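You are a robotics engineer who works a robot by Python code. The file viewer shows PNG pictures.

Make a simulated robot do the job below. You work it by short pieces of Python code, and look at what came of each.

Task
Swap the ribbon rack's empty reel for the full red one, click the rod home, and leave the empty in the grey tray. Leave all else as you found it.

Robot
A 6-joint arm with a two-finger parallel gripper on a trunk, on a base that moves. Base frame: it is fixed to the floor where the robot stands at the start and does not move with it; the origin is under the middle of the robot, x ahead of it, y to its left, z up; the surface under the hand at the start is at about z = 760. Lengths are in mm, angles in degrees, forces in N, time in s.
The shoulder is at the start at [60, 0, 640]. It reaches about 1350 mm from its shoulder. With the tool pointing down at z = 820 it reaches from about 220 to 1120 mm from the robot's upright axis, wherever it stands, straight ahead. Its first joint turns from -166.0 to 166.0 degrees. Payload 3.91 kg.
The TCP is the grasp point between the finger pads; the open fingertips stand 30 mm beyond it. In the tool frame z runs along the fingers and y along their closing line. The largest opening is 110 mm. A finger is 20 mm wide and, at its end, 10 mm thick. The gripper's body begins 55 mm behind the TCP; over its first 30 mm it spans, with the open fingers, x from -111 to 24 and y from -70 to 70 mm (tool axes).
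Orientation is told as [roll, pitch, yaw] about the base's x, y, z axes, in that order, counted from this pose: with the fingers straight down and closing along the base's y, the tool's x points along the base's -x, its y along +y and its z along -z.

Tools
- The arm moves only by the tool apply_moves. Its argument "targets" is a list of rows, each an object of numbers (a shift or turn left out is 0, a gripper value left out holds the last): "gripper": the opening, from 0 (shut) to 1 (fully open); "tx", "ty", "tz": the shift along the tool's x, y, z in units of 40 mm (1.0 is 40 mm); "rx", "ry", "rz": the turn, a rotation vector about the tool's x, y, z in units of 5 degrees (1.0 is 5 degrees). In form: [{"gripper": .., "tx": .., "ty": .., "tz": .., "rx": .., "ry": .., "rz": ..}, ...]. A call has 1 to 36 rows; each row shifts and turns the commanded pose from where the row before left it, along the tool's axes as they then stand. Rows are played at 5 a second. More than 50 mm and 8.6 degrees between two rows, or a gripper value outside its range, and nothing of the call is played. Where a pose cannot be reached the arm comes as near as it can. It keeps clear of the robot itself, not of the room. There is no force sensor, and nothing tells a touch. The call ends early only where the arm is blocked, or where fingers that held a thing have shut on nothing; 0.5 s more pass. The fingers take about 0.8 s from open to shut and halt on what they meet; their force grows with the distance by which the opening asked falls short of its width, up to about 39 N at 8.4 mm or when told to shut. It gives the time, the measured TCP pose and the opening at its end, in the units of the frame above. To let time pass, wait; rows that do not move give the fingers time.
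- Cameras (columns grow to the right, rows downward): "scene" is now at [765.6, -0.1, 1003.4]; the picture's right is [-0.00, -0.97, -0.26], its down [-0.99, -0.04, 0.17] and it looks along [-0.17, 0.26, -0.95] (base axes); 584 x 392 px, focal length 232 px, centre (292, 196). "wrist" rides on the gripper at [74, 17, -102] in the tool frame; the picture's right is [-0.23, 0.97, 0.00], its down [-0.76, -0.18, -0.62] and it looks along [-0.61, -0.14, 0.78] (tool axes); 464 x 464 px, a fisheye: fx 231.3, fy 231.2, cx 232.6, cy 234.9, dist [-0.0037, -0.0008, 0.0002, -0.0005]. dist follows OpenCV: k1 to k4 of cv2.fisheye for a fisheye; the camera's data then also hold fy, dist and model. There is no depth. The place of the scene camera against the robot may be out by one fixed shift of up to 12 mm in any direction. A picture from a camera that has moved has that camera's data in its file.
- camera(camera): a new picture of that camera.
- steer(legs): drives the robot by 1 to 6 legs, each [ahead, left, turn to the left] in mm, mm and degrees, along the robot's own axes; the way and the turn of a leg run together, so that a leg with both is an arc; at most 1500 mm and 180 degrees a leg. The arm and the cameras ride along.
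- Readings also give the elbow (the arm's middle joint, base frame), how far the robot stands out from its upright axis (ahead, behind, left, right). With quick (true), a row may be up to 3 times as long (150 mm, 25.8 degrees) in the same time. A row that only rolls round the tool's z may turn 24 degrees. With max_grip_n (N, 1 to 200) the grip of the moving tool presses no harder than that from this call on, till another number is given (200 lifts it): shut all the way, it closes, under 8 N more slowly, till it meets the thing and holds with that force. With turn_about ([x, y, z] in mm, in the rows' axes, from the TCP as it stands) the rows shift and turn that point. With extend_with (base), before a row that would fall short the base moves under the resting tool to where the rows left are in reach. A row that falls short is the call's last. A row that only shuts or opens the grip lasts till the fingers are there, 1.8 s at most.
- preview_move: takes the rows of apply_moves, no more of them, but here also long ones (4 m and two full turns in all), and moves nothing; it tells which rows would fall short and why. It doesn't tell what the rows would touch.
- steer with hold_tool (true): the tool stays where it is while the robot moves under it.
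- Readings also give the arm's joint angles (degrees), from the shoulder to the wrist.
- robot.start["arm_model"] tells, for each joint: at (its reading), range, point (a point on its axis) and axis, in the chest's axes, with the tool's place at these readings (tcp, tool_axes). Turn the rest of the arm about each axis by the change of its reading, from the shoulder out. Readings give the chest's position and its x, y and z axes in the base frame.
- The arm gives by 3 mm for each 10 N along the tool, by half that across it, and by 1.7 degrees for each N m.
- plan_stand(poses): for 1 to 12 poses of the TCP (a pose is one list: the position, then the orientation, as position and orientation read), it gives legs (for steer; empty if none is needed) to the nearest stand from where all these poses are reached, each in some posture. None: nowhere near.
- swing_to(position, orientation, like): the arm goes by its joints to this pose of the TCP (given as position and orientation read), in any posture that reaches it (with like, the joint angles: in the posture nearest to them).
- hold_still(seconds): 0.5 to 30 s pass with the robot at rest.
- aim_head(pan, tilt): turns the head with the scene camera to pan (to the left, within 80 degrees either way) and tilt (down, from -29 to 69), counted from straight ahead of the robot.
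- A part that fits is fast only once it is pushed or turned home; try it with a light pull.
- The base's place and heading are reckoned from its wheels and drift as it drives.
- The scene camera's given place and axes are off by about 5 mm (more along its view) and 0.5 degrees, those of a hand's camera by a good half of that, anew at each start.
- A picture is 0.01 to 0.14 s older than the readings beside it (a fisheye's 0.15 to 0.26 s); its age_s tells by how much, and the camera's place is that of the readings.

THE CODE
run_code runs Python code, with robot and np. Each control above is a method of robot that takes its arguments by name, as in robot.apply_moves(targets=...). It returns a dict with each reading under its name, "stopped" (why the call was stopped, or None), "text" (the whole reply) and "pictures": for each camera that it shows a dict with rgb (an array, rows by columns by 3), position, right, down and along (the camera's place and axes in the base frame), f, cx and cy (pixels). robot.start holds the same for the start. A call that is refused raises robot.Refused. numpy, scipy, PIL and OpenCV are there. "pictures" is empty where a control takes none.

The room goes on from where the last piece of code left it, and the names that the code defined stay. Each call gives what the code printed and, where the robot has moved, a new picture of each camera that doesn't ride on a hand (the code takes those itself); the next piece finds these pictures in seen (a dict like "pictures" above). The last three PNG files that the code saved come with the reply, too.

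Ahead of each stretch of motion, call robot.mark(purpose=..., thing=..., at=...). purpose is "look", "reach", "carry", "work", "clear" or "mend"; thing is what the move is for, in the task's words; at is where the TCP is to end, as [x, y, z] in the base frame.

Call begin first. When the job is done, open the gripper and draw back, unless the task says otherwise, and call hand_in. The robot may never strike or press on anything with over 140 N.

Request:
begin()

```text
The code runs in /workdir/runs/start0.
t: 0.0
position: [673.9, -28.7, 978.1]
orientation: [0.0, -0.1, 0.0]
finger_gap: 109.8
joint angles: [2.6, 1.7, 0.0, 97.9, 0.0, 80.2, -2.6]
elbow: [122.1, 0.1, 1232.1]
robot x, y, heading: [0.4, 1.8, -0.0]
stands out: [795.0, 305.0, 305.0, 305.0]
chest position: [62.7, -1.4, 640.0]
chest axes: [[1.0, 0.0, -0.0032], [0.0, 1.0, 0.0001], [0.0032, -0.0001, 1.0]]
head pan, tilt: [15.0, 9.9]
at 0 s; pictures: scene
```

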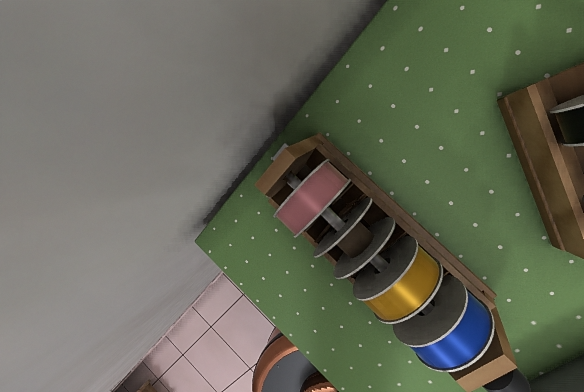

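```python
from PIL import Image
import cv2
s=robot.start
for k,v in s.items():
    if k!='pictures': print(k, v)
for k,p in s['pictures'].items():
    print(k,{a:b for a,b in p.items() if a!='rgb'})
def save(p,name,sc=2):
    im=Image.fromarray(p['rgb'] if isinstance(p,dict) else p)
    im=im.resize((int(im.width*sc),int(im.height*sc)),Image.LANCZOS); im.save(name)
r=robot.camera(camera='wrist')
w0=r['pictures']['wrist']; print({a:b for a,b in w0.items() if a!='rgb'})
save(w0,'w0.png')
r=robot.camera(camera='scene')
s0=r['pictures']['scene'];save(s0,'s0.png')
```

```text
stopped None
text t: 0.0
position: [673.9, -28.7, 978.1]
orientation: [0.0, -0.1, 0.0]
finger_gap: 109.8
joint angles: [2.6, 1.7, 0.0, 97.9, 0.0, 80.2, -2.6]
elbow: [122.1, 0.1, 1232.1]
robot x, y, heading: [0.4, 1.8, -0.0]
stands out: [795.0, 305.0, 305.0, 305.0]
chest position: [62.7, -1.4, 640.0]
chest axes: [[1.0, 0.0, -0.0032], [0.0, 1.0, 0.0001], [0.0032, -0.0001, 1.0]]
head pan, tilt: [15.0, 9.9]
t 0.0
position [673.9, -28.7, 978.1]
orientation [0.0, -0.1, 0.0]
finger_gap 109.8
joint angles [2.6, 1.7, 0.0, 97.9, 0.0, 80.2, -2.6]
elbow [122.1, 0.1, 1232.1]
robot x, y, heading [0.4, 1.8, -0.0]
stands out [795.0, 305.0, 305.0, 305.0]
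chest position [62.7, -1.4, 640.0]
chest axes [[1.0, 0.0, -0.0032], [0.0, 1.0, 0.0001], [0.0032, -0.0001, 1.0]]
head pan, tilt [15.0, 9.9]
arm_model {'at': [2.62, 1.69, 0.0, 97.89, 0.02, 80.25, -2.6], 'range': [[-164.0, 164.0], [-84.0, 118.0], [0.0, 0.0], [2.0, 147.0], [-164.0, 164.0], [-115.0, 115.0], [-172.0, 172.0]], 'point': [[-1.6, 0.0, -149.3], [-2.0, 0.1, 0.7], [2.6, -0.2, 178.5], [59.7, -2.8, 592.1], [239.9, -11.0, 609.1], [606.6, -27.8, 548.4], [607.0, -27.8, 478.4]], 'axis': [[0.0032, -0.0001, -1.0], [0.0457, 0.999, 0.0], [0.0, 0.0, 0.0], [0.0457, 0.999, 0.0], [0.9855, -0.0451, -0.1633], [0.0458, 0.999, 0.0004], [0.0062, 0.0002, -1.0]], 'slides': [False, False, False, False, False, False, False], 'tcp': [607.8, -27.8, 343.4], 'tool_axes': [[-1.0, 0.0005, -0.0062], [0.0005, 1.0, 0.0002], [0.0062, 0.0002, -1.0]]}
scene {'position': array([ 7.6560e+02, -1.0000e-01,  1.0034e+03]), 'right': array([-5.000e-04, -9.658e-01, -2.592e-01]), 'down': array([-0.9851, -0.0442,  0.1665]), 'along': array([-0.1722,  0.2554, -0.9514]), 'f': 232.3, 'cx': 292.0, 'cy': 196.0, 'age_s': 0.049}
wrist {'position': array([ 599.8,  -10.1, 1079.8]), 'right': array([ 2.283e-01,  9.736e-01, -9.000e-04]), 'down': array([ 0.7615, -0.178 ,  0.6233]), 'along': array([ 0.6067, -0.1429, -0.782 ]), 'f': 231.3, 'cx': 232.6, 'cy': 234.9, 'fy': 231.2, 'dist': array([-0.0037, -0.0008,  0.0002, -0.0005]), 'model': 'fisheye', 'age_s': 0.186}
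{'position': array([ 599.8,  -10.1, 1079.8]), 'right': array([ 2.283e-01,  9.736e-01, -9.000e-04]), 'down': array([ 0.7615, -0.178 ,  0.6233]), 'along': array([ 0.6067, -0.1429, -0.782 ]), 'f': 231.3, 'cx': 232.6, 'cy': 234.9, 'fy': 231.2, 'dist': array([-0.0037, -0.0008,  0.0002, -0.0005]), 'model': 'fisheye', 'age_s': 0.186}
at 0 s; pictures: w0.png, s0.png
```

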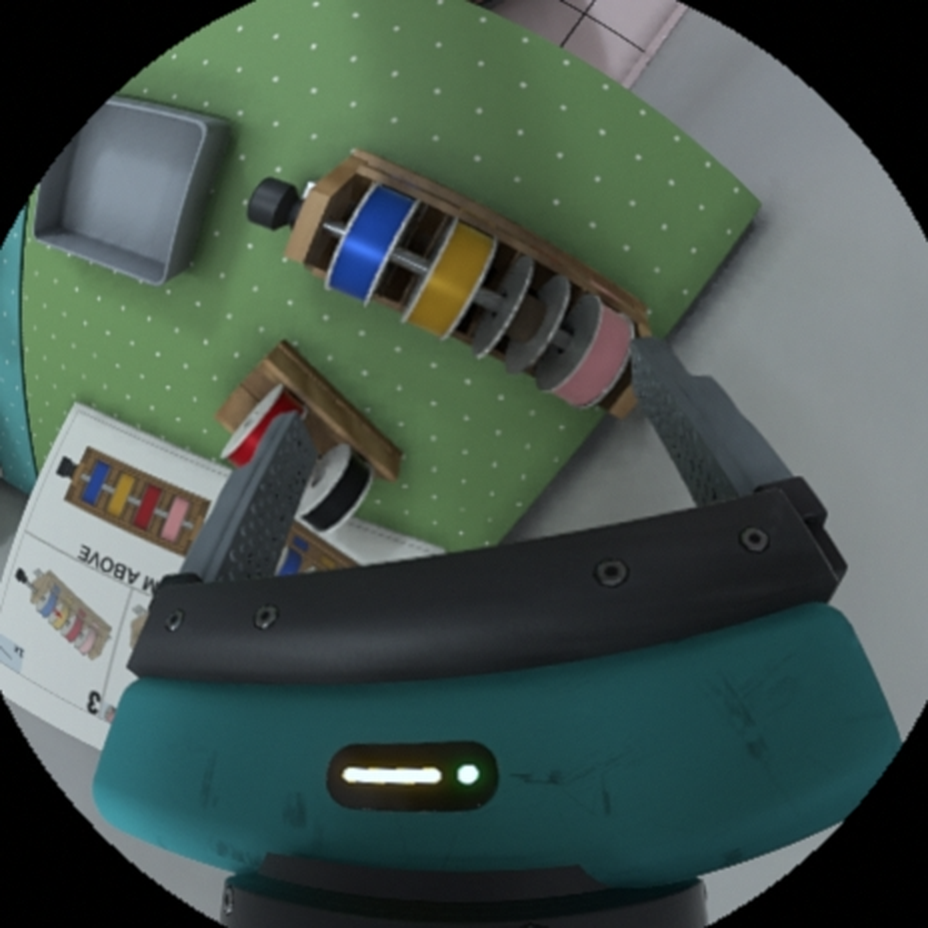

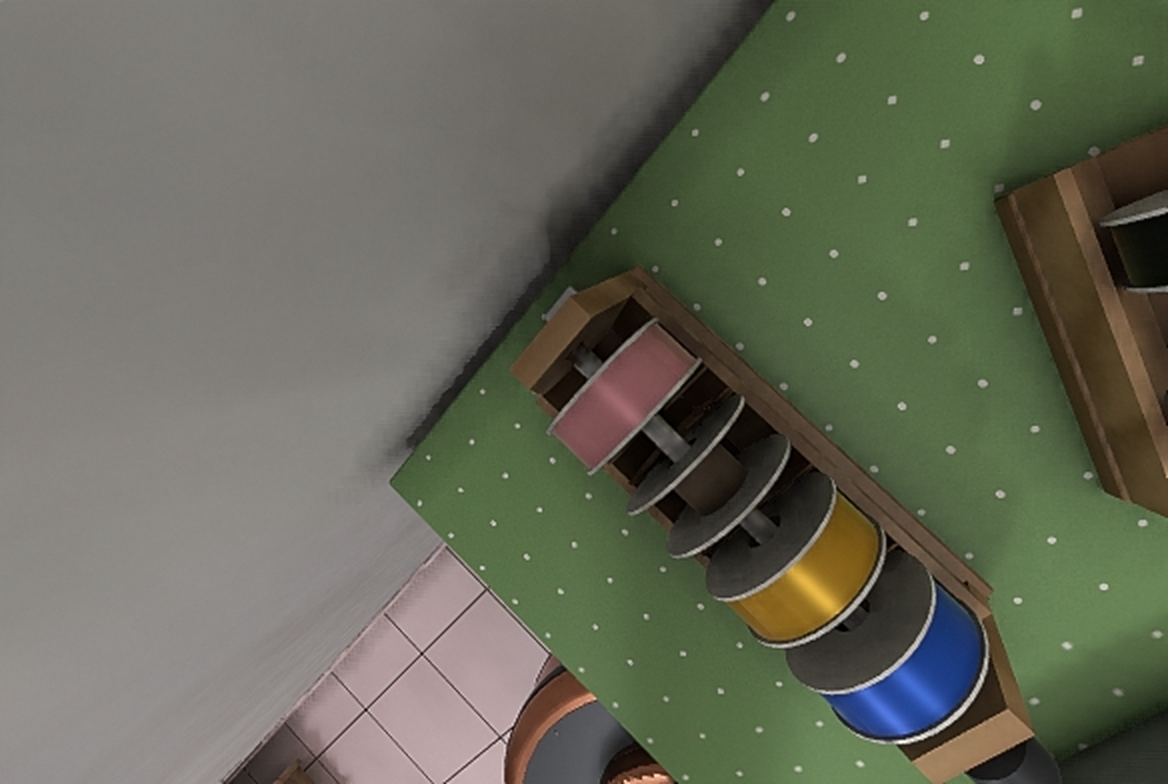

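```python
from scipy.spatial.transform import Rotation as Rot
def ray(p,u,v):
    u=np.asarray(u,float);v=np.asarray(v,float)
    if p.get('model')=='fisheye':
        x=(u-p['cx'])/p['f'];y=(v-p['cy'])/p['fy']
        td=np.hypot(x,y);th=td.copy();k=p['dist']
        for i in range(10):
            th=td/(1+k[0]*th**2+k[1]*th**4+k[2]*th**6+k[3]*th**8)
        s=np.sin(th)/np.maximum(td,1e-9)
        d=np.stack([x*s,y*s,np.cos(th)],-1)
    else:
        d=np.stack([(u-p['cx'])/p['f'],(v-p['cy'])/p['f'],np.ones_like(u)],-1)
        d/=np.linalg.norm(d,axis=-1,keepdims=True)
    return d@np.array([p['right'],p['down'],p['along']])
def onz(p,u,v,z):
    d=ray(p,u,v);o=np.array(p['position'])
    return o+d*((z-o[2])/d[...,2])[...,None]
def proj(p,P):
    P=np.asarray(P,float)
    c=(P-np.array(p['position']))@np.array([p['right'],p['down'],p['along']]).T
    if p.get('model')=='fisheye':
        r=np.hypot(c[...,0],c[...,1]);th=np.arctan2(r,c[...,2]);k=p['dist']
        td=th*(1+k[0]*th**2+k[1]*th**4+k[2]*th**6+k[3]*th**8)
        s=td/np.maximum(r,1e-9)
        return np.stack([p['cx']+p['f']*c[...,0]*s,p['cy']+p['fy']*c[...,1]*s],-1)
    z=np.where(c[...,2]>1,c[...,2],np.nan)
    return np.stack([p['cx']+p['f']*c[...,0]/z,p['cy']+p['f']*c[...,1]/z],-1)
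def tri(obs):
    A=np.zeros((3,3));b=np.zeros(3)
    for p,u,v in obs:
        d=ray(p,u,v);M=np.eye(3)-np.outer(d,d);A+=M;b+=M@np.array(p['position'])
    P=np.linalg.solve(A,b)
    return P,[np.round(proj(p,P)-[u,v],1) for p,u,v in obs]
def ortho(p,o,ex,ey,w,h,res=0.5):
    a=np.arange(-w/2,w/2,res);b=np.arange(-h/2,h/2,res)
    A,B=np.meshgrid(a,b)
    P=np.array(o,float)+A[...,None]*np.array(ex)+B[...,None]*np.array(ey)
    uv=np.nan_to_num(proj(p,P),nan=-10).astype(np.float32)
    return cv2.remap(p['rgb'],uv[...,0],uv[...,1],cv2.INTER_CUBIC)
def info(p): print({a:(np.round(b,3).tolist() if isinstance(b,np.ndarray) else b) for a,b in p.items() if a!='rgb'})
robot.mark(purpose='look',thing='instruction sheet and red reel',at=[673.9,-28.7,978.1])
r=robot.aim_head(pan=-42,tilt=-15)
print(r['text'])
s1=robot.camera(camera='scene')['pictures']['scene'];info(s1);save(s1,'s1.png')
```

```text
t: 1.7
position: [673.9, -28.8, 977.9]
orientation: [0.0, 0.0, 0.0]
finger_gap: 109.8
joint angles: [2.6, 1.7, 0.0, 97.9, 0.0, 80.3, -2.6]
elbow: [122.1, 0.1, 1232.1]
robot x, y, heading: [0.4, 1.8, -0.0]
stands out: [822.0, 305.0, 305.0, 305.0]
chest position: [62.7, -1.4, 640.0]
chest axes: [[1.0, 0.0, -0.0032], [0.0, 1.0, 0.0001], [0.0032, -0.0001, 1.0]]
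head pan, tilt: [-42.1, -14.9]
{'position': [810.5, -92.2, 1036.7], 'right': [0.0, -0.743, 0.67], 'down': [-0.967, -0.172, -0.19], 'along': [0.256, -0.647, -0.718], 'f': 232.3, 'cx': 292.0, 'cy': 196.0, 'age_s': 0.037}
at 2 s; pictures: scene, s1.png
```

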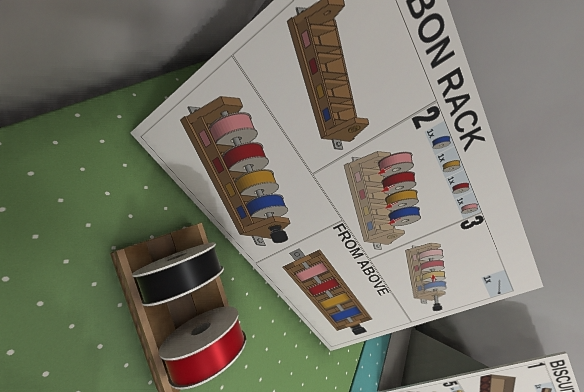

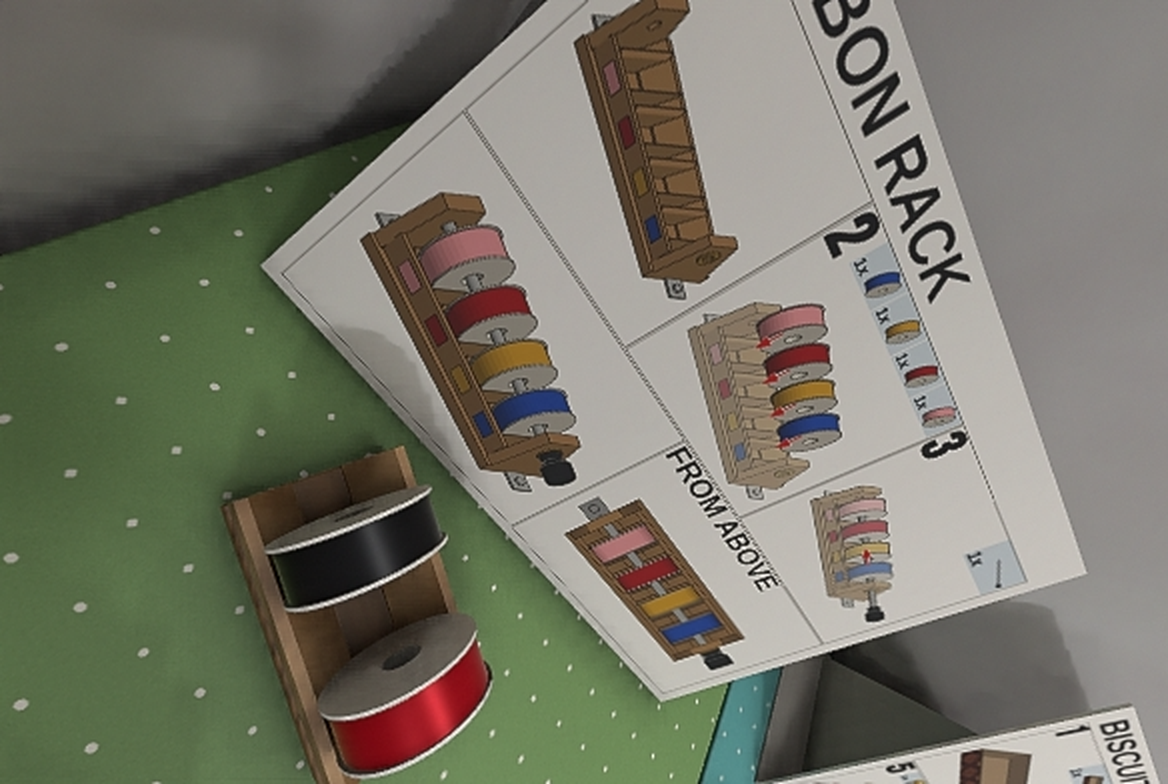

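```python
robot.mark(purpose='look',thing='rod knob and grey tray',at=[673.9,-28.7,978.1])
r=robot.aim_head(pan=-15,tilt=36)
print(r['text'])
s2=robot.camera(camera='scene')['pictures']['scene'];info(s2);save(s2,'s2.png')
```

```text
t: 3.2
position: [673.9, -28.8, 977.9]
orientation: [0.0, 0.0, 0.0]
finger_gap: 109.8
joint angles: [2.6, 1.7, 0.0, 97.9, 0.0, 80.3, -2.6]
elbow: [122.1, 0.1, 1232.1]
robot x, y, heading: [0.4, 1.8, -0.0]
stands out: [784.0, 305.0, 305.0, 305.0]
chest position: [62.7, -1.4, 640.0]
chest axes: [[1.0, 0.0, -0.0032], [0.0, 1.0, 0.0001], [0.0032, -0.0001, 1.0]]
head pan, tilt: [-17.7, 30.8]
cut short: leg 1
{'position': [726.5, -59.7, 1009.2], 'right': [-0.0, -0.953, 0.304], 'down': [-0.858, 0.156, 0.489], 'along': [-0.513, -0.261, -0.818], 'f': 232.3, 'cx': 292.0, 'cy': 196.0, 'age_s': 0.03}
at 3 s; pictures: scene, s2.png
```

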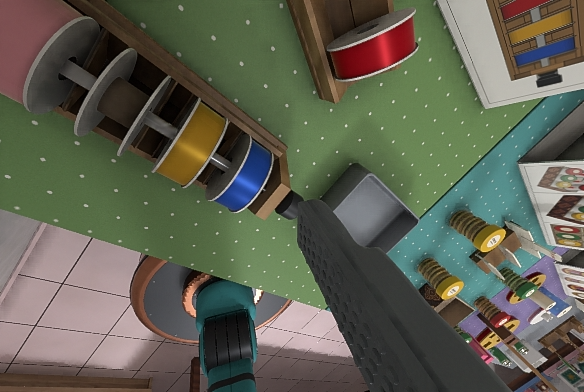

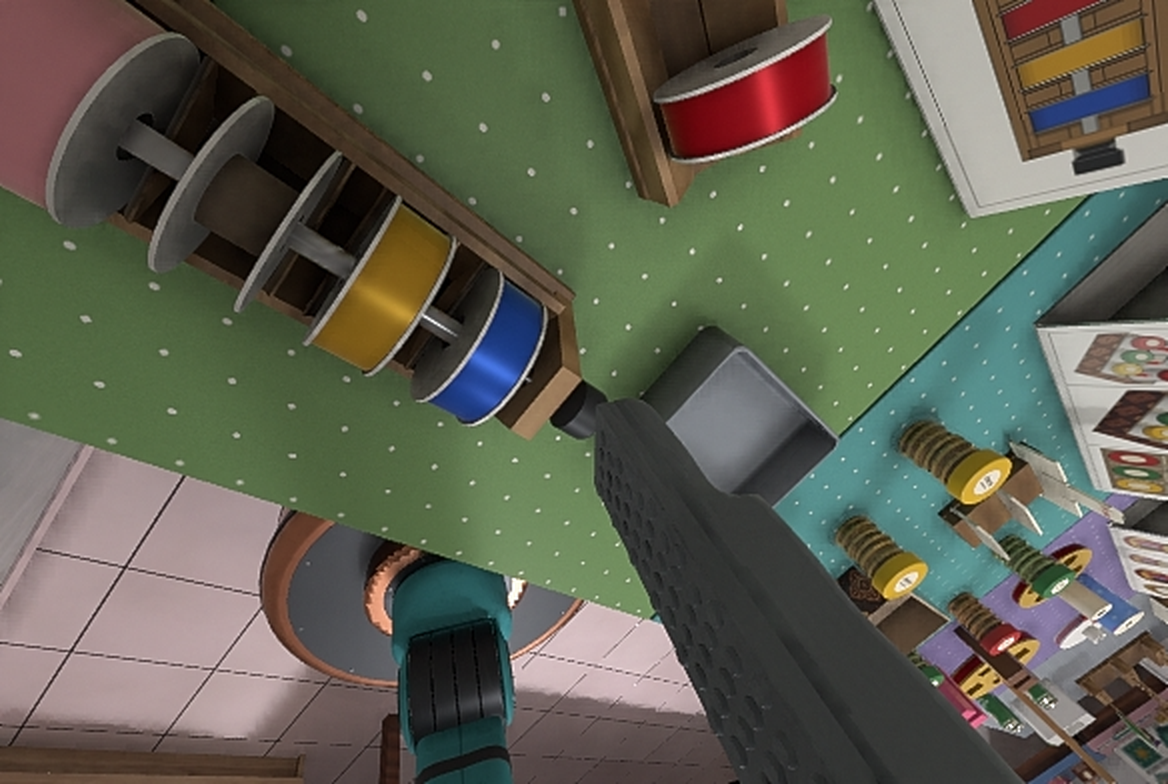

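```python
A=[];b=[]
for p in (s0,s1,s2):
    A.append(np.hstack([np.eye(3),np.array([p['along'],p['down'],p['right']]).T]));b.append(p['position'])
x,res,_,_=np.linalg.lstsq(np.vstack(A),np.hstack(b),rcond=None);print(x,res)
def crop(p,u0,v0,u1,v1,sc,name,step=10,pts=None):
    im=p['rgb'][v0:v1,u0:u1]
    im=cv2.resize(im,None,fx=sc,fy=sc,interpolation=cv2.INTER_CUBIC).copy()
    im=(255*(im/255.)**0.75).astype(np.uint8)
    for u in range((u0//step+1)*step,u1,step):
        X=int((u-u0+0.5)*sc);cv2.line(im,(X,0),(X,8),(255,255,0),1);cv2.putText(im,str(u),(X-12,20),0,0.35,(255,255,0),1)
        for v in range((v0//step+1)*step,v1,step):
            cv2.circle(im,(X,int((v-v0+0.5)*sc)),1,(0,255,255),-1)
    for v in range((v0//step+1)*step,v1,step):
        Y=int((v-v0+0.5)*sc);cv2.line(im,(0,Y),(8,Y),(255,255,0),1);cv2.putText(im,str(v),(10,Y+4),0,0.35,(255,255,0),1)
    if pts is not None:
        for q in proj(p,pts).reshape(-1,2):
            if np.all(np.isfinite(q)): cv2.circle(im,(int((q[0]-u0+0.5)*sc),int((q[1]-v0+0.5)*sc)),1,(255,0,255),-1)
    Image.fromarray(im).save(name)
crop(s0,240,120,540,392,4,'a.png')
crop(s2,10,0,330,240,4,'b.png')
crop(w0,110,60,340,220,5,'c.png')
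```

```text
[ 7.59014336e+02 -2.85109397e+01  1.10792874e+03  1.05554534e+02
 -2.52183094e+01 -3.47858231e-01] [0.01065328]
at 3 s; pictures: a.png, b.png, c.png
```

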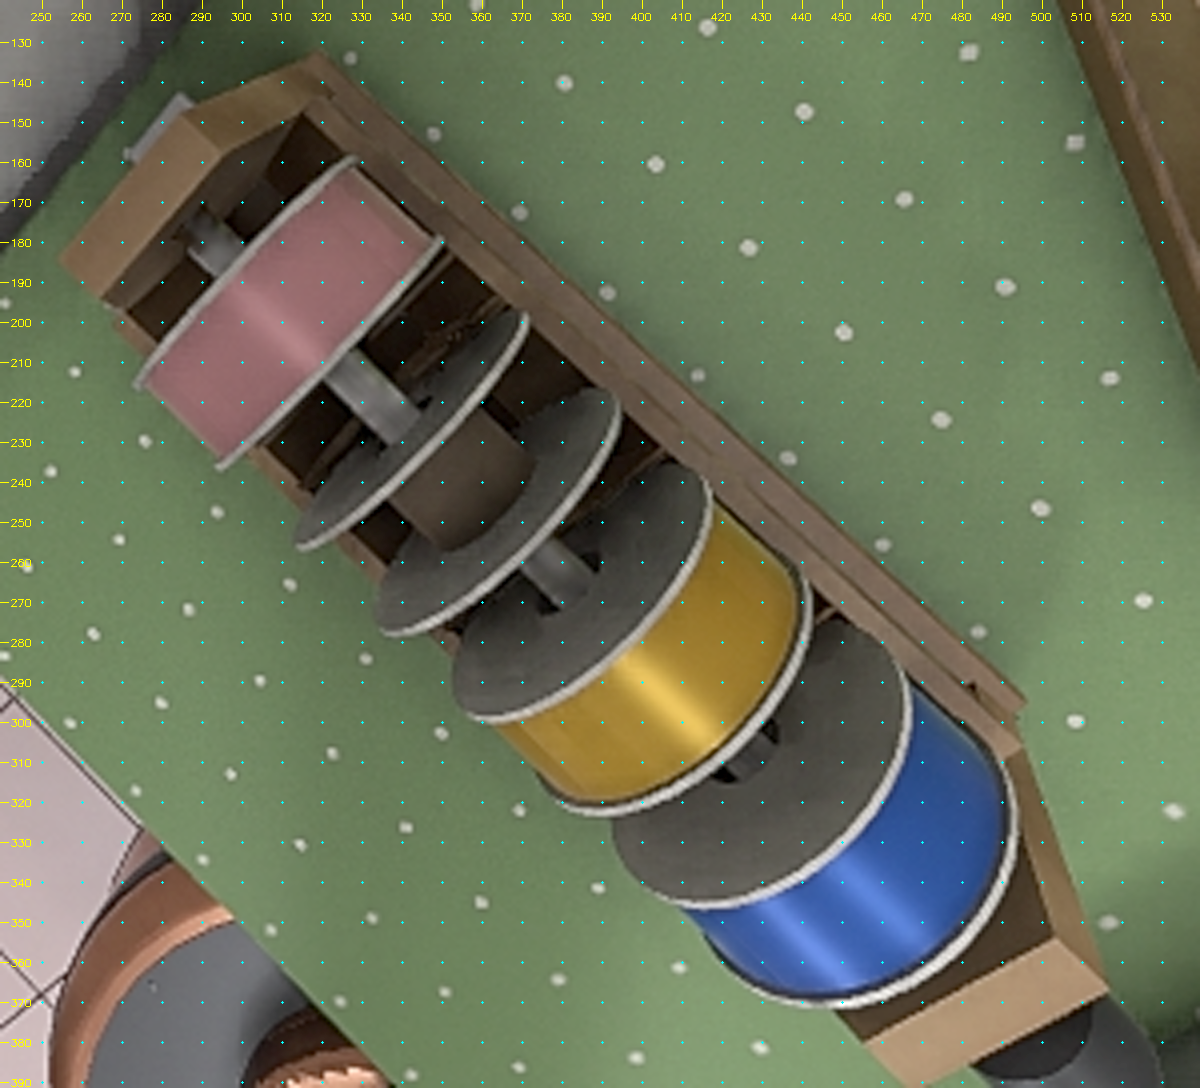

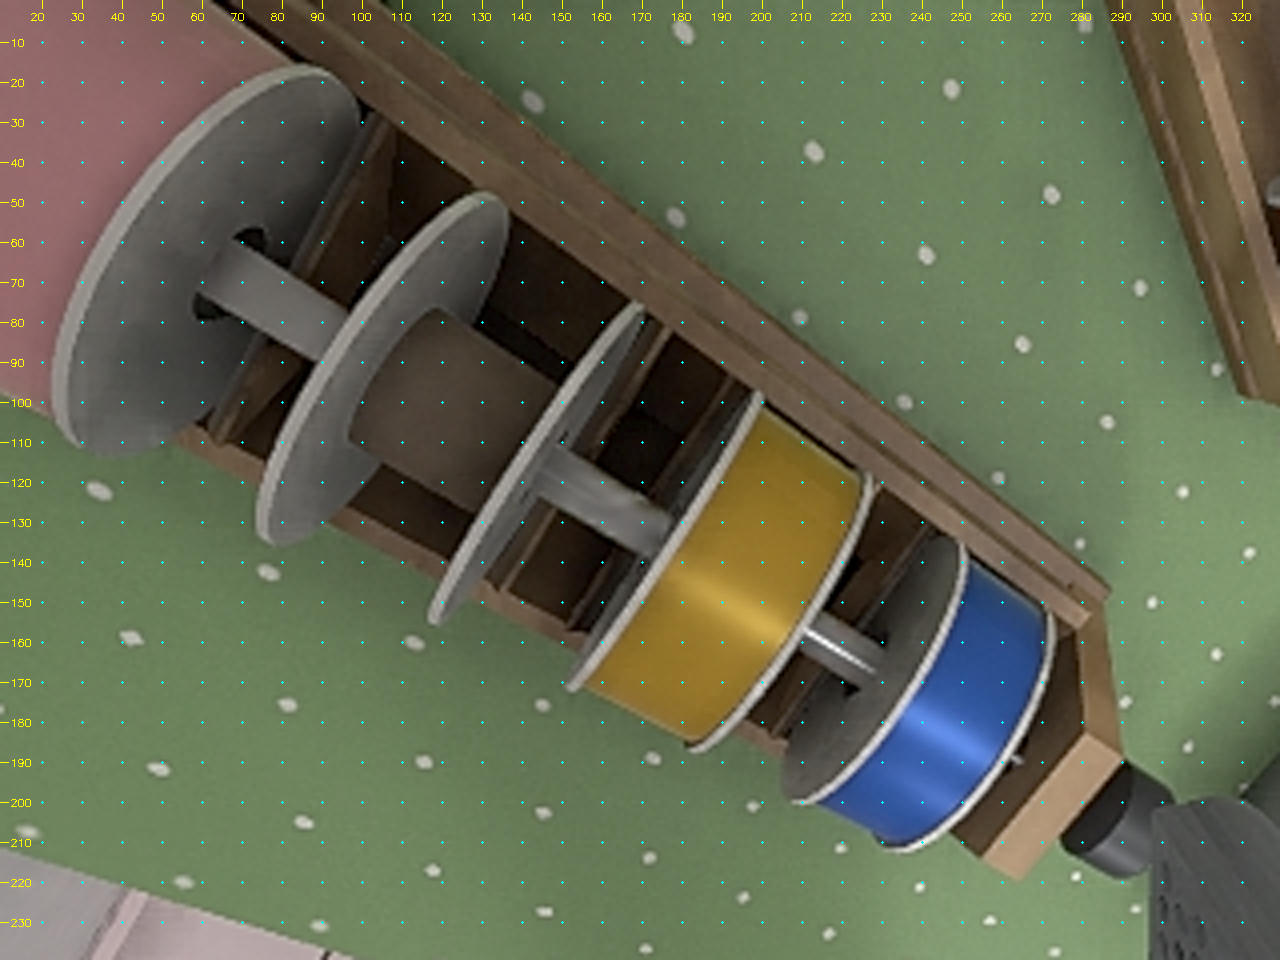

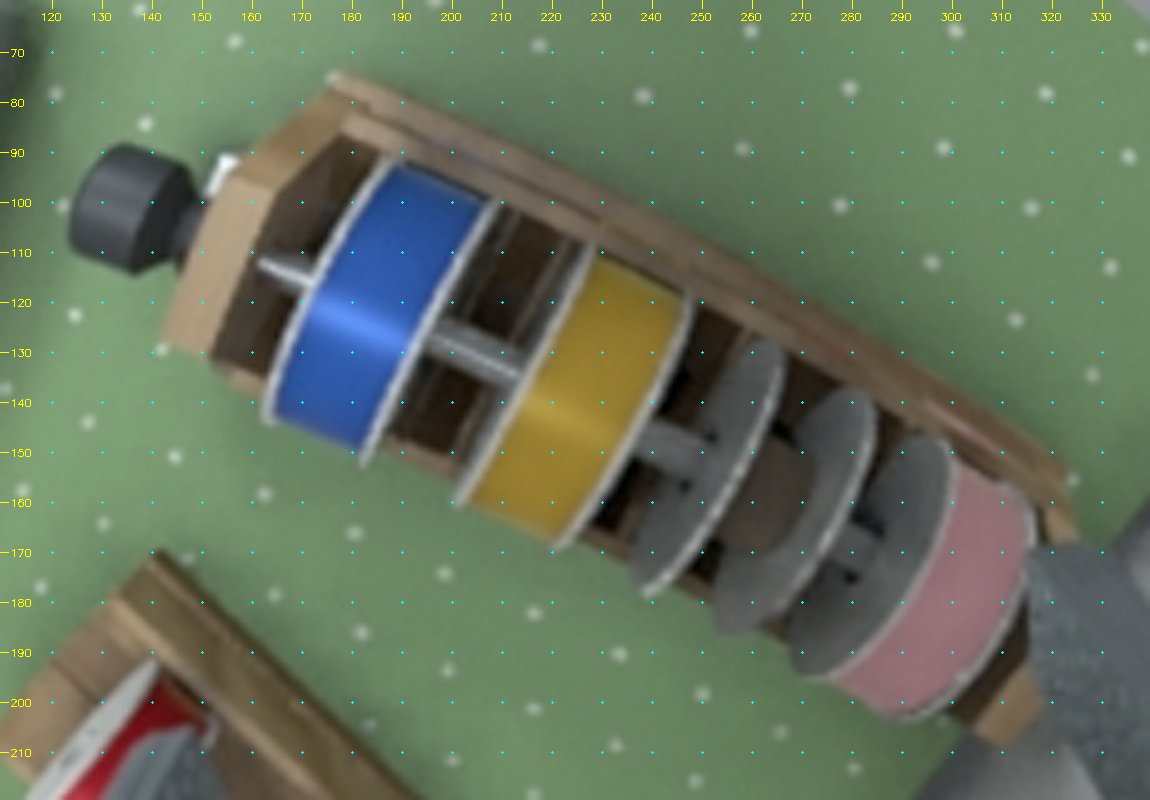

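```python
np.set_printoptions(precision=2,suppress=True)
for n,o in dict(
 inner_far=[(s0,503.5,354.5),(s2,280.5,182.5),(w0,151.5,131)],
 outer_far=[(s0,516,366.5),(s2,290,188.5),(w0,142,128)],
 inner_near=[(s0,455,380.5),(s2,255,213.5),(w0,164,97)],
 outer_near=[(s2,264,219),(w0,155,94)],
 F_inner_far=[(s0,294,158),(w0,304.5,204)],
 F_outer_far=[(s0,284,148),(w0,310.5,209)],
 tablecorner=[(s0,195,241),(w0,380.5,102)],
 ).items(): print(n,*tri(o))
ims=[ortho(p,[680,-100,760],[0,-1,0],[-1,0,0],700,700,1) for p in (s0,s1,s2,w0)]
Image.fromarray(np.vstack([np.hstack(ims[:2]),np.hstack(ims[2:])])).save('a.png')
```

```text
inner_far [ 629.47 -107.09  830.2 ] [array([2.6, 0.3]), array([1.1, 0.5]), array([ 1.9, -0.8])]
outer_far [ 622.08 -115.83  830.52] [array([4. , 0.8]), array([1. , 0.4]), array([ 2.3, -1.2])]
inner_near [597.76 -82.15 826.58] [array([ 2. , -0.5]), array([1.1, 1.1]), array([ 2.1, -0.6])]
outer_near [591.22 -90.77 828.02] [array([1.7, 0.3]), array([ 1.6, -0.3])]
F_inner_far [763.76  45.3  831.51] [array([-1.1, -0.1]), array([-0.6, -0. ])]
F_outer_far [771.16  52.34 834.25] [array([-1.1, -0.2]), array([-0.6, -0.1])]
tablecorner [653.31 203.97 752.63] [array([-1.9, -0.2]), array([-1.5, -0.4])]
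at 3 s; pictures: a.png
```

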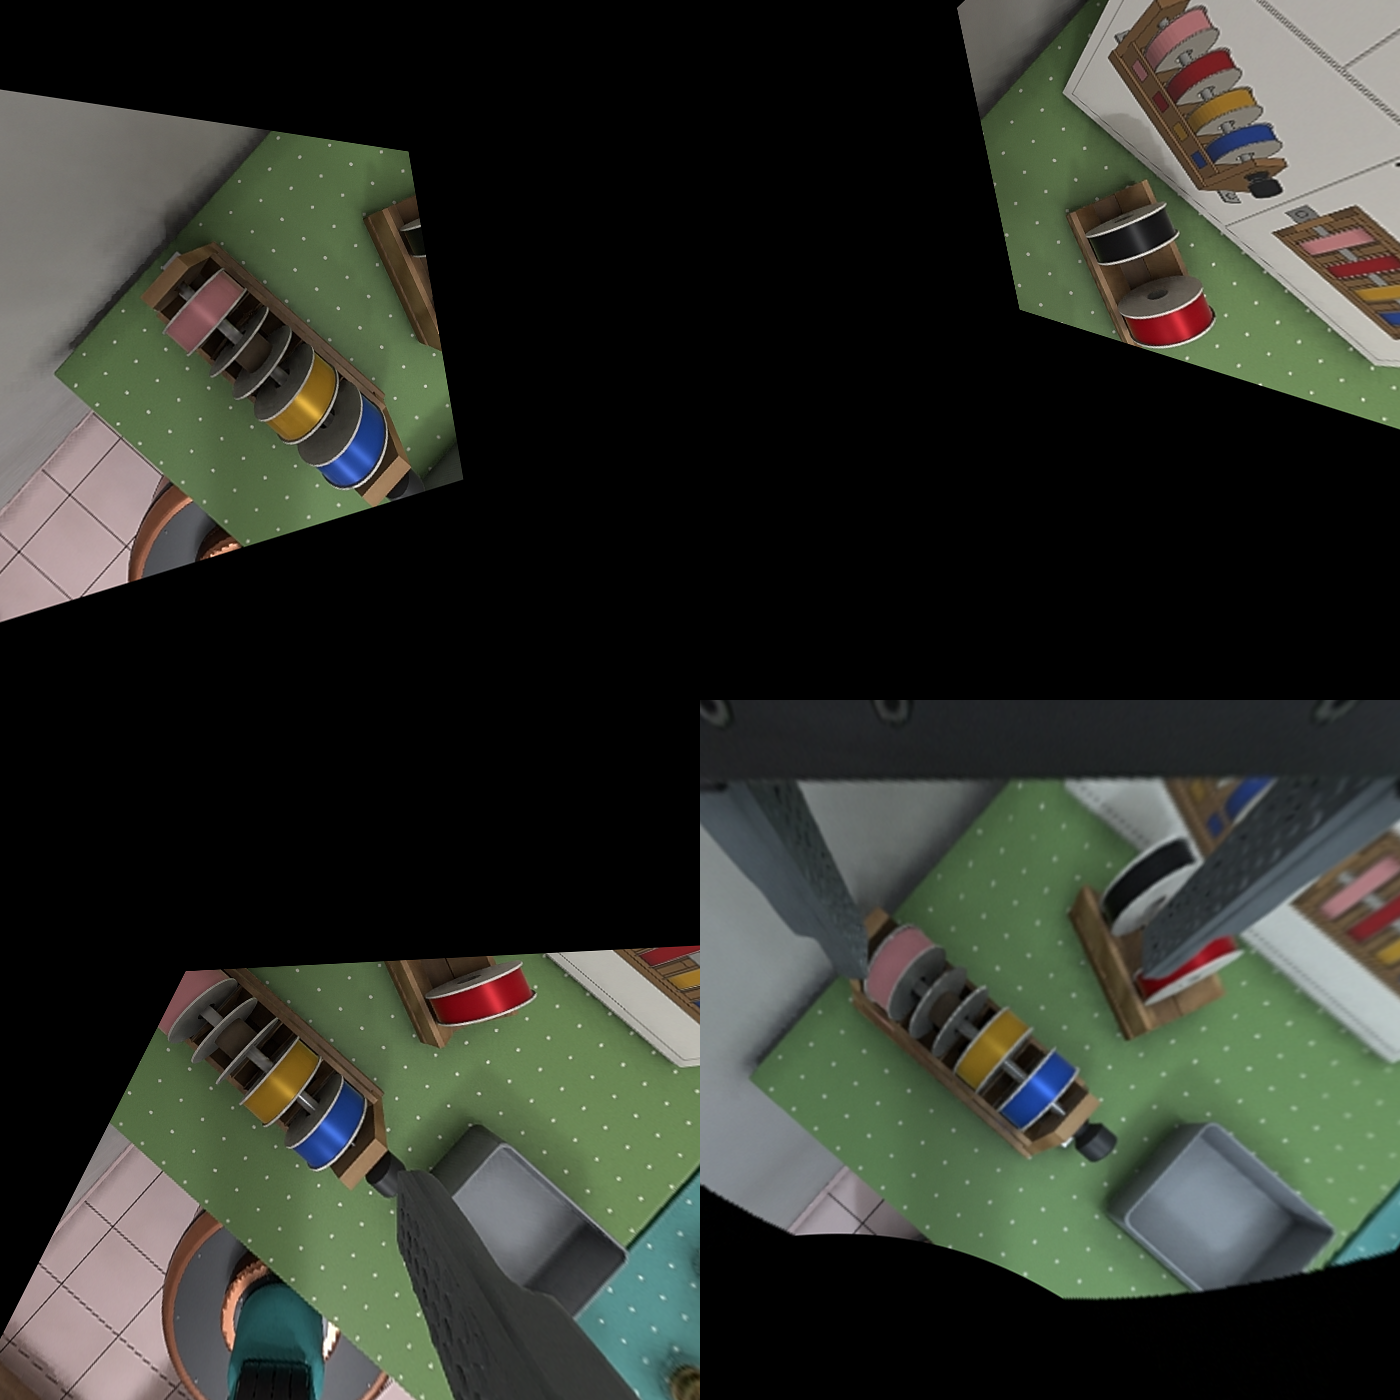

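```python
crop(w0,10,35,170,150,7,'a.png')
crop(s2,270,150,430,270,7,'b.png')
crop(s1,100,210,270,392,6,'c.png')
```

```text
at 3 s; pictures: a.png, b.png, c.png
```

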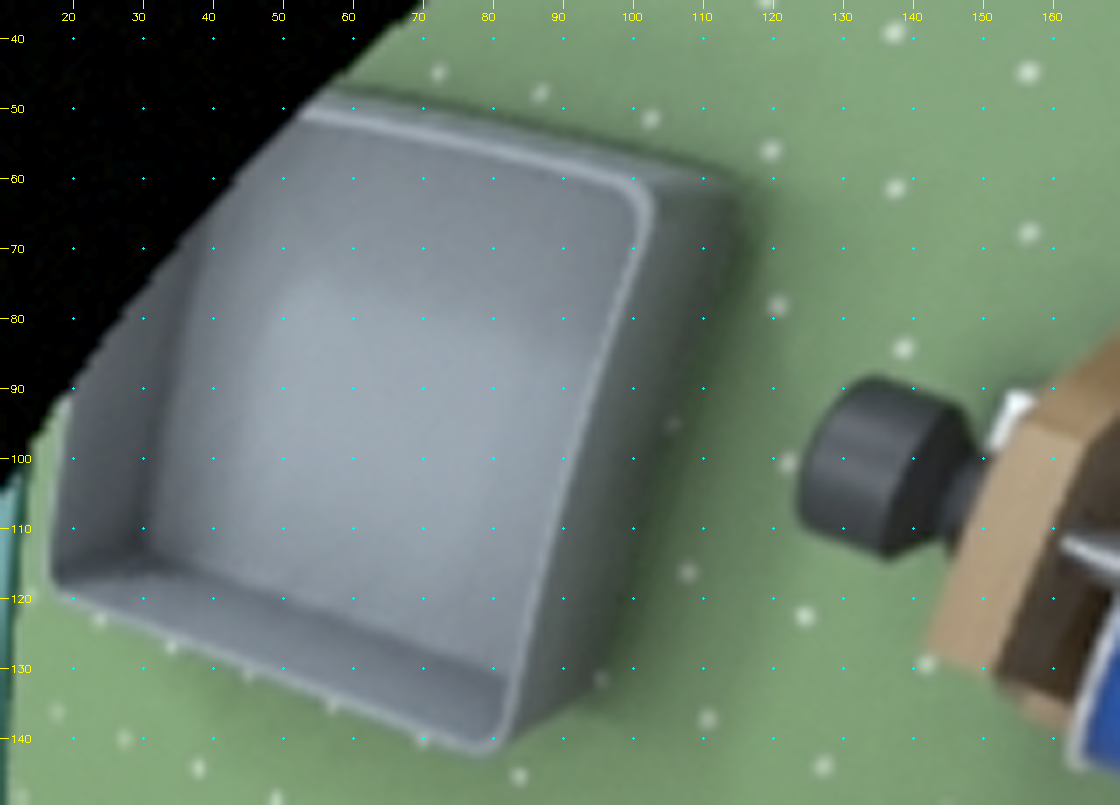

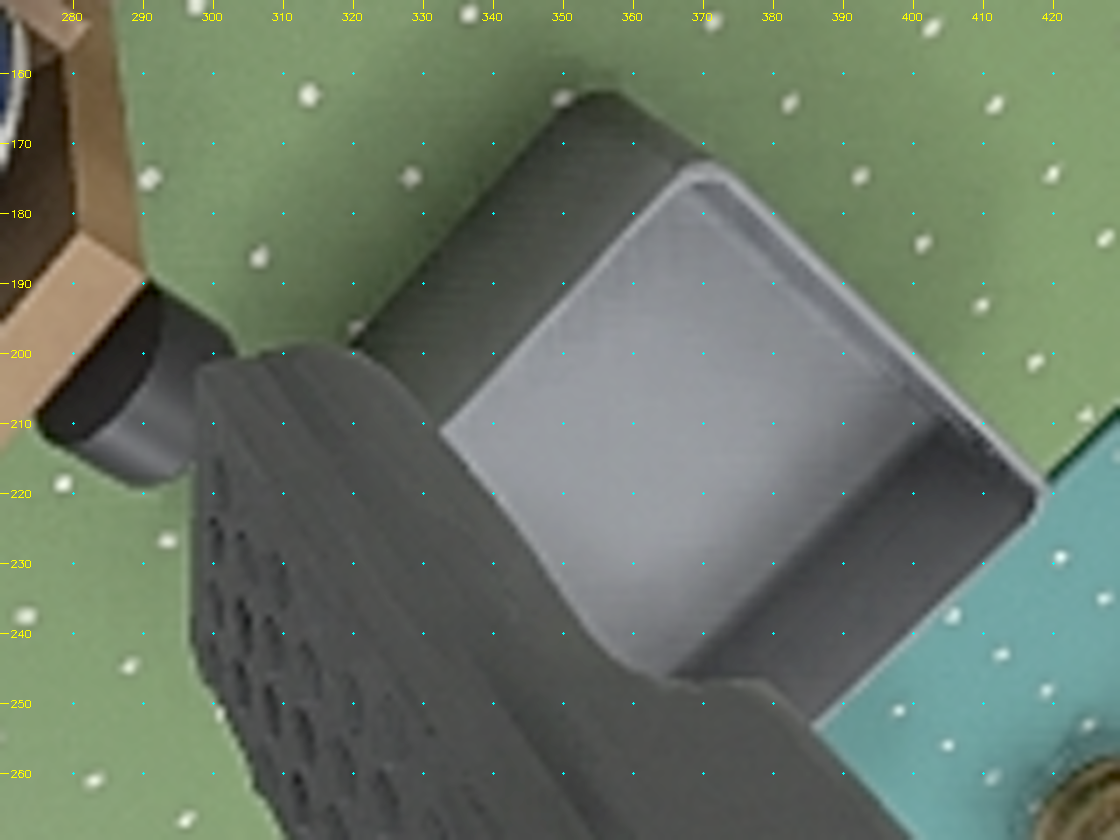

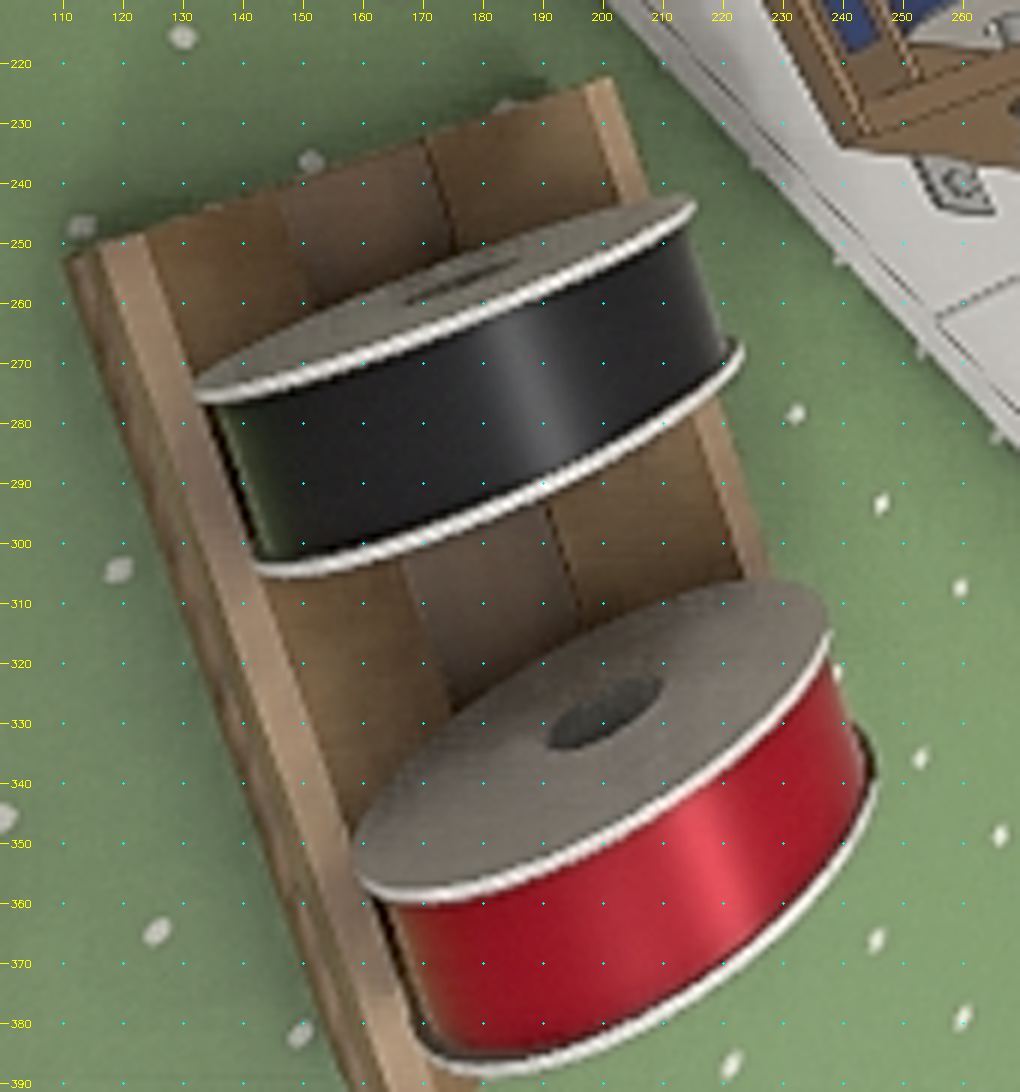

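```python
from scipy import ndimage as ndi
from scipy.optimize import least_squares
from scipy.spatial import cKDTree
def dots(p):
    im=p['rgb'].astype(np.float32)
    g=(im[...,0]+im[...,2])/2
    bg=cv2.medianBlur(p['rgb'],15).astype(np.float32)
    green=(bg[...,1]>bg[...,0]*1.12)&(bg[...,1]>bg[...,2]*1.25)
    d=cv2.GaussianBlur(g-(bg[...,0]+bg[...,2])/2,(0,0),0.7)
    lab,n=ndi.label((d>16)&green);out=[]
    sm=cv2.GaussianBlur(im,(0,0),0.8)
    gr=(sm[...,1]>sm[...,0]*1.1)&(sm[...,1]>sm[...,2]*1.2)
    for i,sl in enumerate(ndi.find_objects(lab)):
        y0,y1,x0,x1=sl[0].start-3,sl[0].stop+3,sl[1].start-3,sl[1].stop+3
        if y0<0 or x0<0 or y1>g.shape[0] or x1>g.shape[1] or y1-y0>19 or x1-x0>19: continue
        m=lab[y0:y1,x0:x1]==i+1
        if m.sum()<3: continue
        G=gr[y0:y1,x0:x1]
        if not(G[0].all() and G[-1].all() and G[:,0].all() and G[:,-1].all()): continue
        w=np.clip(d[y0:y1,x0:x1]-8,0,None)*ndi.binary_dilation(m)
        cy,cx=ndi.center_of_mass(w);out.append((x0+cx,y0+cy))
    return np.array(out)
import matplotlib; matplotlib.use('Agg')
import matplotlib.pyplot as plt
plt.figure(figsize=(12,12))
for p,c in zip((s0,s1,s2,w0),'rgbk'):
    p['dots']=dots(p);P=onz(p,*p['dots'].T,757)
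    plt.plot(-P[:,1],P[:,0],c+'.');print(len(P))
plt.axis('equal');plt.tight_layout();plt.savefig('a.png')
```

```text
Traceback (most recent call last):
  File "code7", line 24, in <module>
    import matplotlib; matplotlib.use('Agg')
    ^^^^^^^^^^^^^^^^^
ModuleNotFoundError: No module named 'matplotlib'
at 3 s; pictures: none, as the robot has not moved
```

```python
im=np.full((1400,1400,3),255,np.uint8)
for p,c in zip((s0,s1,s2,w0),[(255,0,0),(0,160,0),(0,0,255),(0,0,0)]):
    p['dots']=dots(p);P=onz(p,*p['dots'].T,757);print(len(P))
    for q in P: cv2.circle(im,(int((250-q[1])*2),int((1030-q[0])*2)),3,c,-1)
Image.fromarray(im).save('a.png')
```

```text
70
43
99
113
at 3 s; pictures: a.png
```

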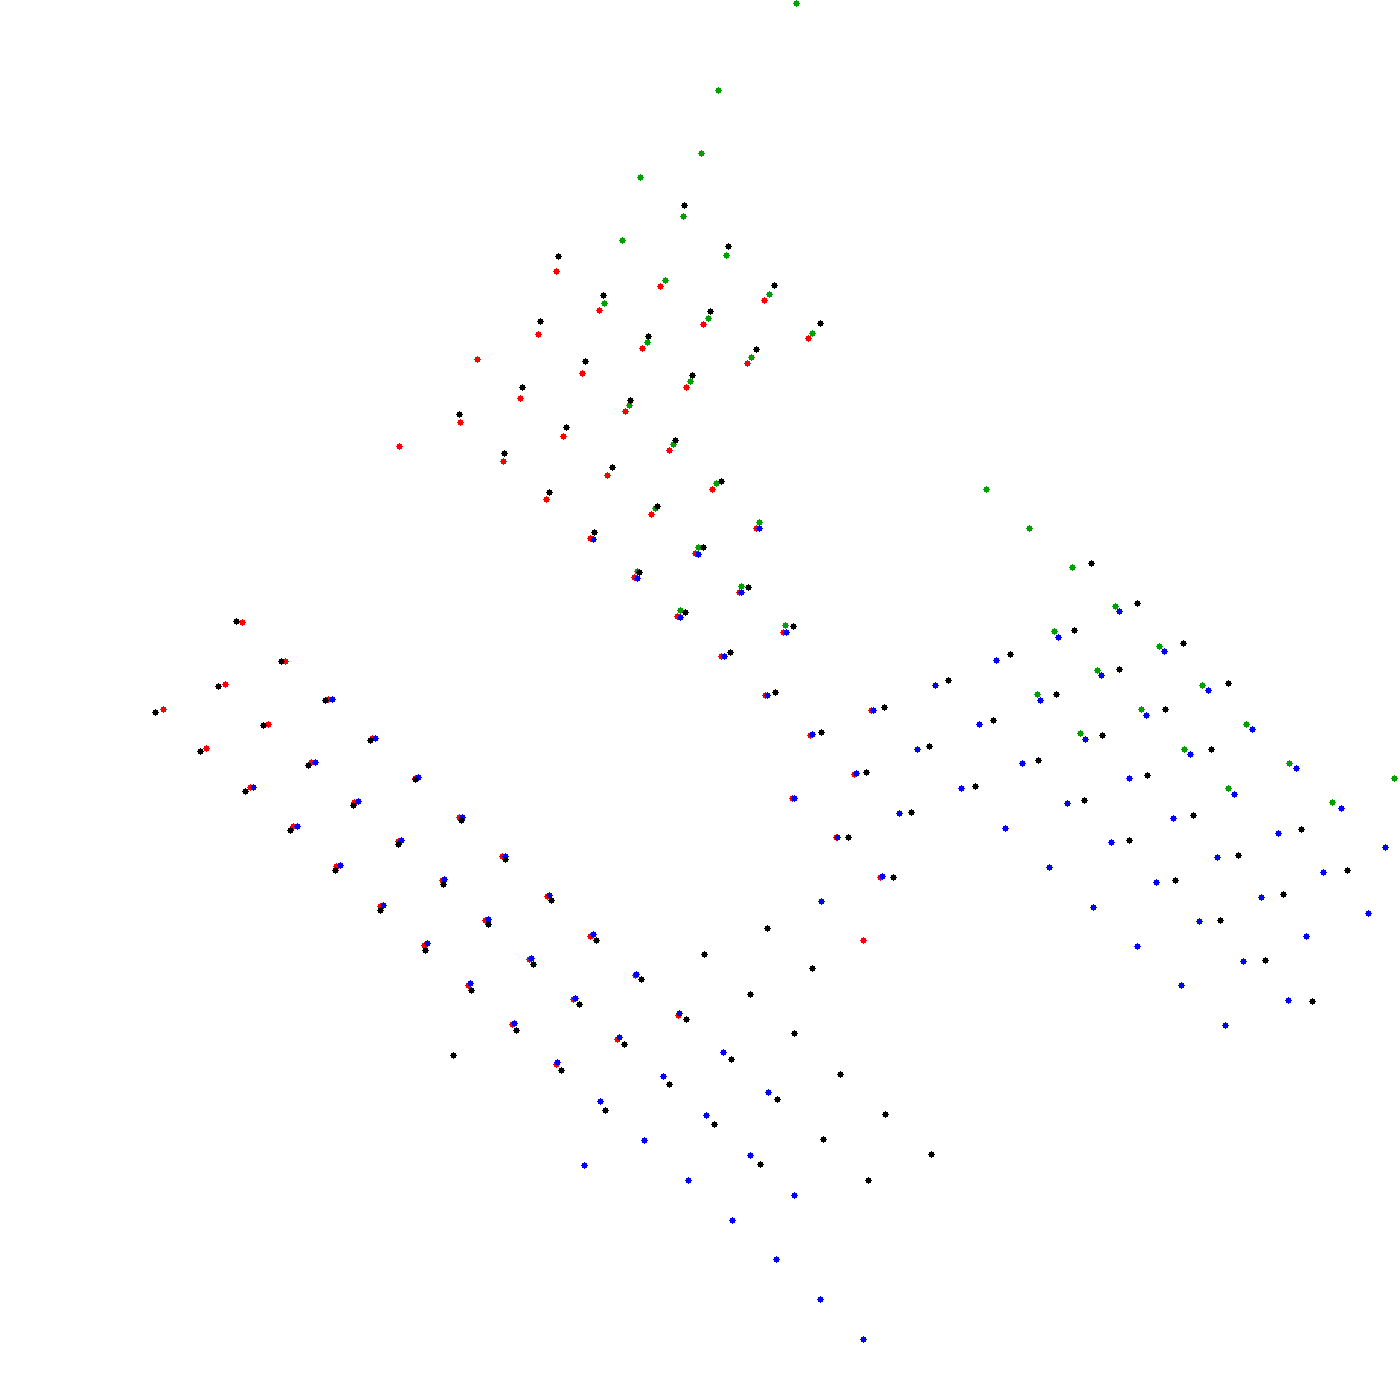

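```python
R0=np.diag([-1.,1,-1])
def Rof(o): return Rot.from_euler('xyz',o,degrees=True).as_matrix()@R0
def Oof(R): return Rot.from_matrix(R@R0.T).as_euler('xyz',degrees=True)
for p in (s0,s1,s2,w0): p['R']=Rof([0,0,0]);p['tcp']=np.array([673.9,-28.8,977.9])
views=[s0,s1,s2,w0]
P=onz(s0,*s0['dots'].T,757);o=P[np.argmin(np.linalg.norm(P[:,:2]-[720,-90],axis=1))]
X=np.zeros(21);X[:6]=[o[0],o[1],48.4,29.5,29.5,760]
def cor(p,X_=None):
    X_=X if X_ is None else X_
    q=dict(p);C=np.array([p['right'],p['down'],p['along']]).T
    U,_,Vt=np.linalg.svd(C);C=U@Vt
    if p.get('model')=='fisheye': t=C@X_[15:18];r=X_[18:21]
    else:
        t=C@X_[6:9]+X_[9:12];r=X_[12:15];q['cx']=p['cx']-.5;q['cy']=p['cy']-.5
    C=C@Rot.from_rotvec(np.radians(r)).as_matrix()
    q['position']=np.array(p['position'])+t;q['right'],q['down'],q['along']=C.T
    return q
def lat(X_,ij):
    th=np.radians(X_[2]);a=np.array([np.cos(th),np.sin(th),0]);b=np.array([-a[1],a[0],0])
    return np.array([X_[0],X_[1],X_[5]])+((ij[:,0]+.5*ij[:,1])*X_[3])[:,None]*a+(ij[:,1]*X_[4])[:,None]*b
def assign(p,zoff=0):
    P=onz(cor(p),*p['dots'].T,X[5]+zoff)-[X[0],X[1],0]
    th=np.radians(X[2]);a=P[:,0]*np.cos(th)+P[:,1]*np.sin(th);b=-P[:,0]*np.sin(th)+P[:,1]*np.cos(th)
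    j=np.round(b/X[4]);i=np.round(a/X[3]-.5*j);p['ij']=np.stack([i,j],1)
sig=np.array([3,3,5,5,5,5,.4,.4,.4,1.7,1.7,2.5,.2,.2,.2])
def resid(X_):
    r=[((proj(cor(p,X_),lat(X_,p['ij']))-p['dots'])/0.5).ravel() for p in views]
    return np.nan_to_num(np.hstack(r+[X_[6:]/sig,[(X_[5]-760)/6]]))
for it in range(3):
    for p in views: assign(p,7 if (it==0 and p is w0) else 0)
    f=least_squares(resid,X,loss='soft_l1',f_scale=2);X=f.x
print(X);print(np.sqrt(np.diag(np.linalg.inv(f.jac.T@f.jac))))
for p in views: print(np.median(np.linalg.norm(proj(cor(p),lat(X,p['ij']))-p['dots'],axis=1)))
S0,S1,S2,W0=[cor(p) for p in views]
for n,o in dict(
 inner_far=[(S0,503.5,354.5),(S2,280.5,182.5),(W0,151.5,131)],
 outer_far=[(S0,516,366.5),(S2,290,188.5),(W0,142,128)],
 inner_near=[(S0,455,380.5),(S2,255,213.5),(W0,164,97)],
 outer_near=[(S2,264,219),(W0,155,94)],
 F_inner_far=[(S0,294,158),(W0,304.5,204)],
 F_outer_far=[(S0,284,148),(W0,310.5,209)],
 tablecorner=[(S0,195,241),(W0,380.5,102)],
 tray1=[(S2,370,173.5),(W0,80.5,141.3)],
 tray2=[(S2,418.5,220.5),(W0,17,118.5)],
 ).items(): print(n,*tri(o))
```

```text
[722.9  -90.18  48.39  29.72  29.95 760.07   0.05  -2.26  -0.79  -1.83
  -0.09   7.18   0.33  -0.2   -0.31   0.06  -0.27   1.48   0.03   0.17
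   0.24]
[2.44 2.06 0.01 0.49 0.49 4.96 0.21 0.51 1.71 2.81 1.69 2.44 0.03 0.03
 0.01 1.61 1.61 2.48 0.07 0.05 0.04]
0.22491815629651313
0.22296612203622926
0.16655044145973025
0.16830523146213233
inner_far [ 629.79 -106.64  834.27] [array([-0.7, -0.6]), array([-0.1,  0.3]), array([-0.3,  0.2])]
outer_far [ 622.52 -115.3   834.69] [array([ 0.5, -0.2]), array([-0.3,  0.2]), array([-0., -0.])]
inner_near [598.55 -81.47 831.71] [array([-0.1, -1. ]), array([0. , 0.7]), array([-0. ,  0.1])]
outer_near [591.79 -89.49 832.56] [array([-0.1, -0. ]), array([-0.1,  0. ])]
F_inner_far [764.8   46.88 830.74] [array([-0.1, -0. ]), array([-0.1, -0. ])]
F_outer_far [772.5   54.2  833.25] [array([0.1, 0. ]), array([0.1, 0. ])]
tablecorner [653.87 202.66 759.25] [array([-0.7, -0. ]), array([-0.5, -0.1])]
tray1 [ 607.01 -227.24  799.6 ] [array([-0.5, -0.1]), array([-0.4,  0.2])]
tray2 [ 514.11 -331.4   800.81] [array([0., 0.]), array([ 0., -0.])]
at 3 s; pictures: none, as the robot has not moved
```

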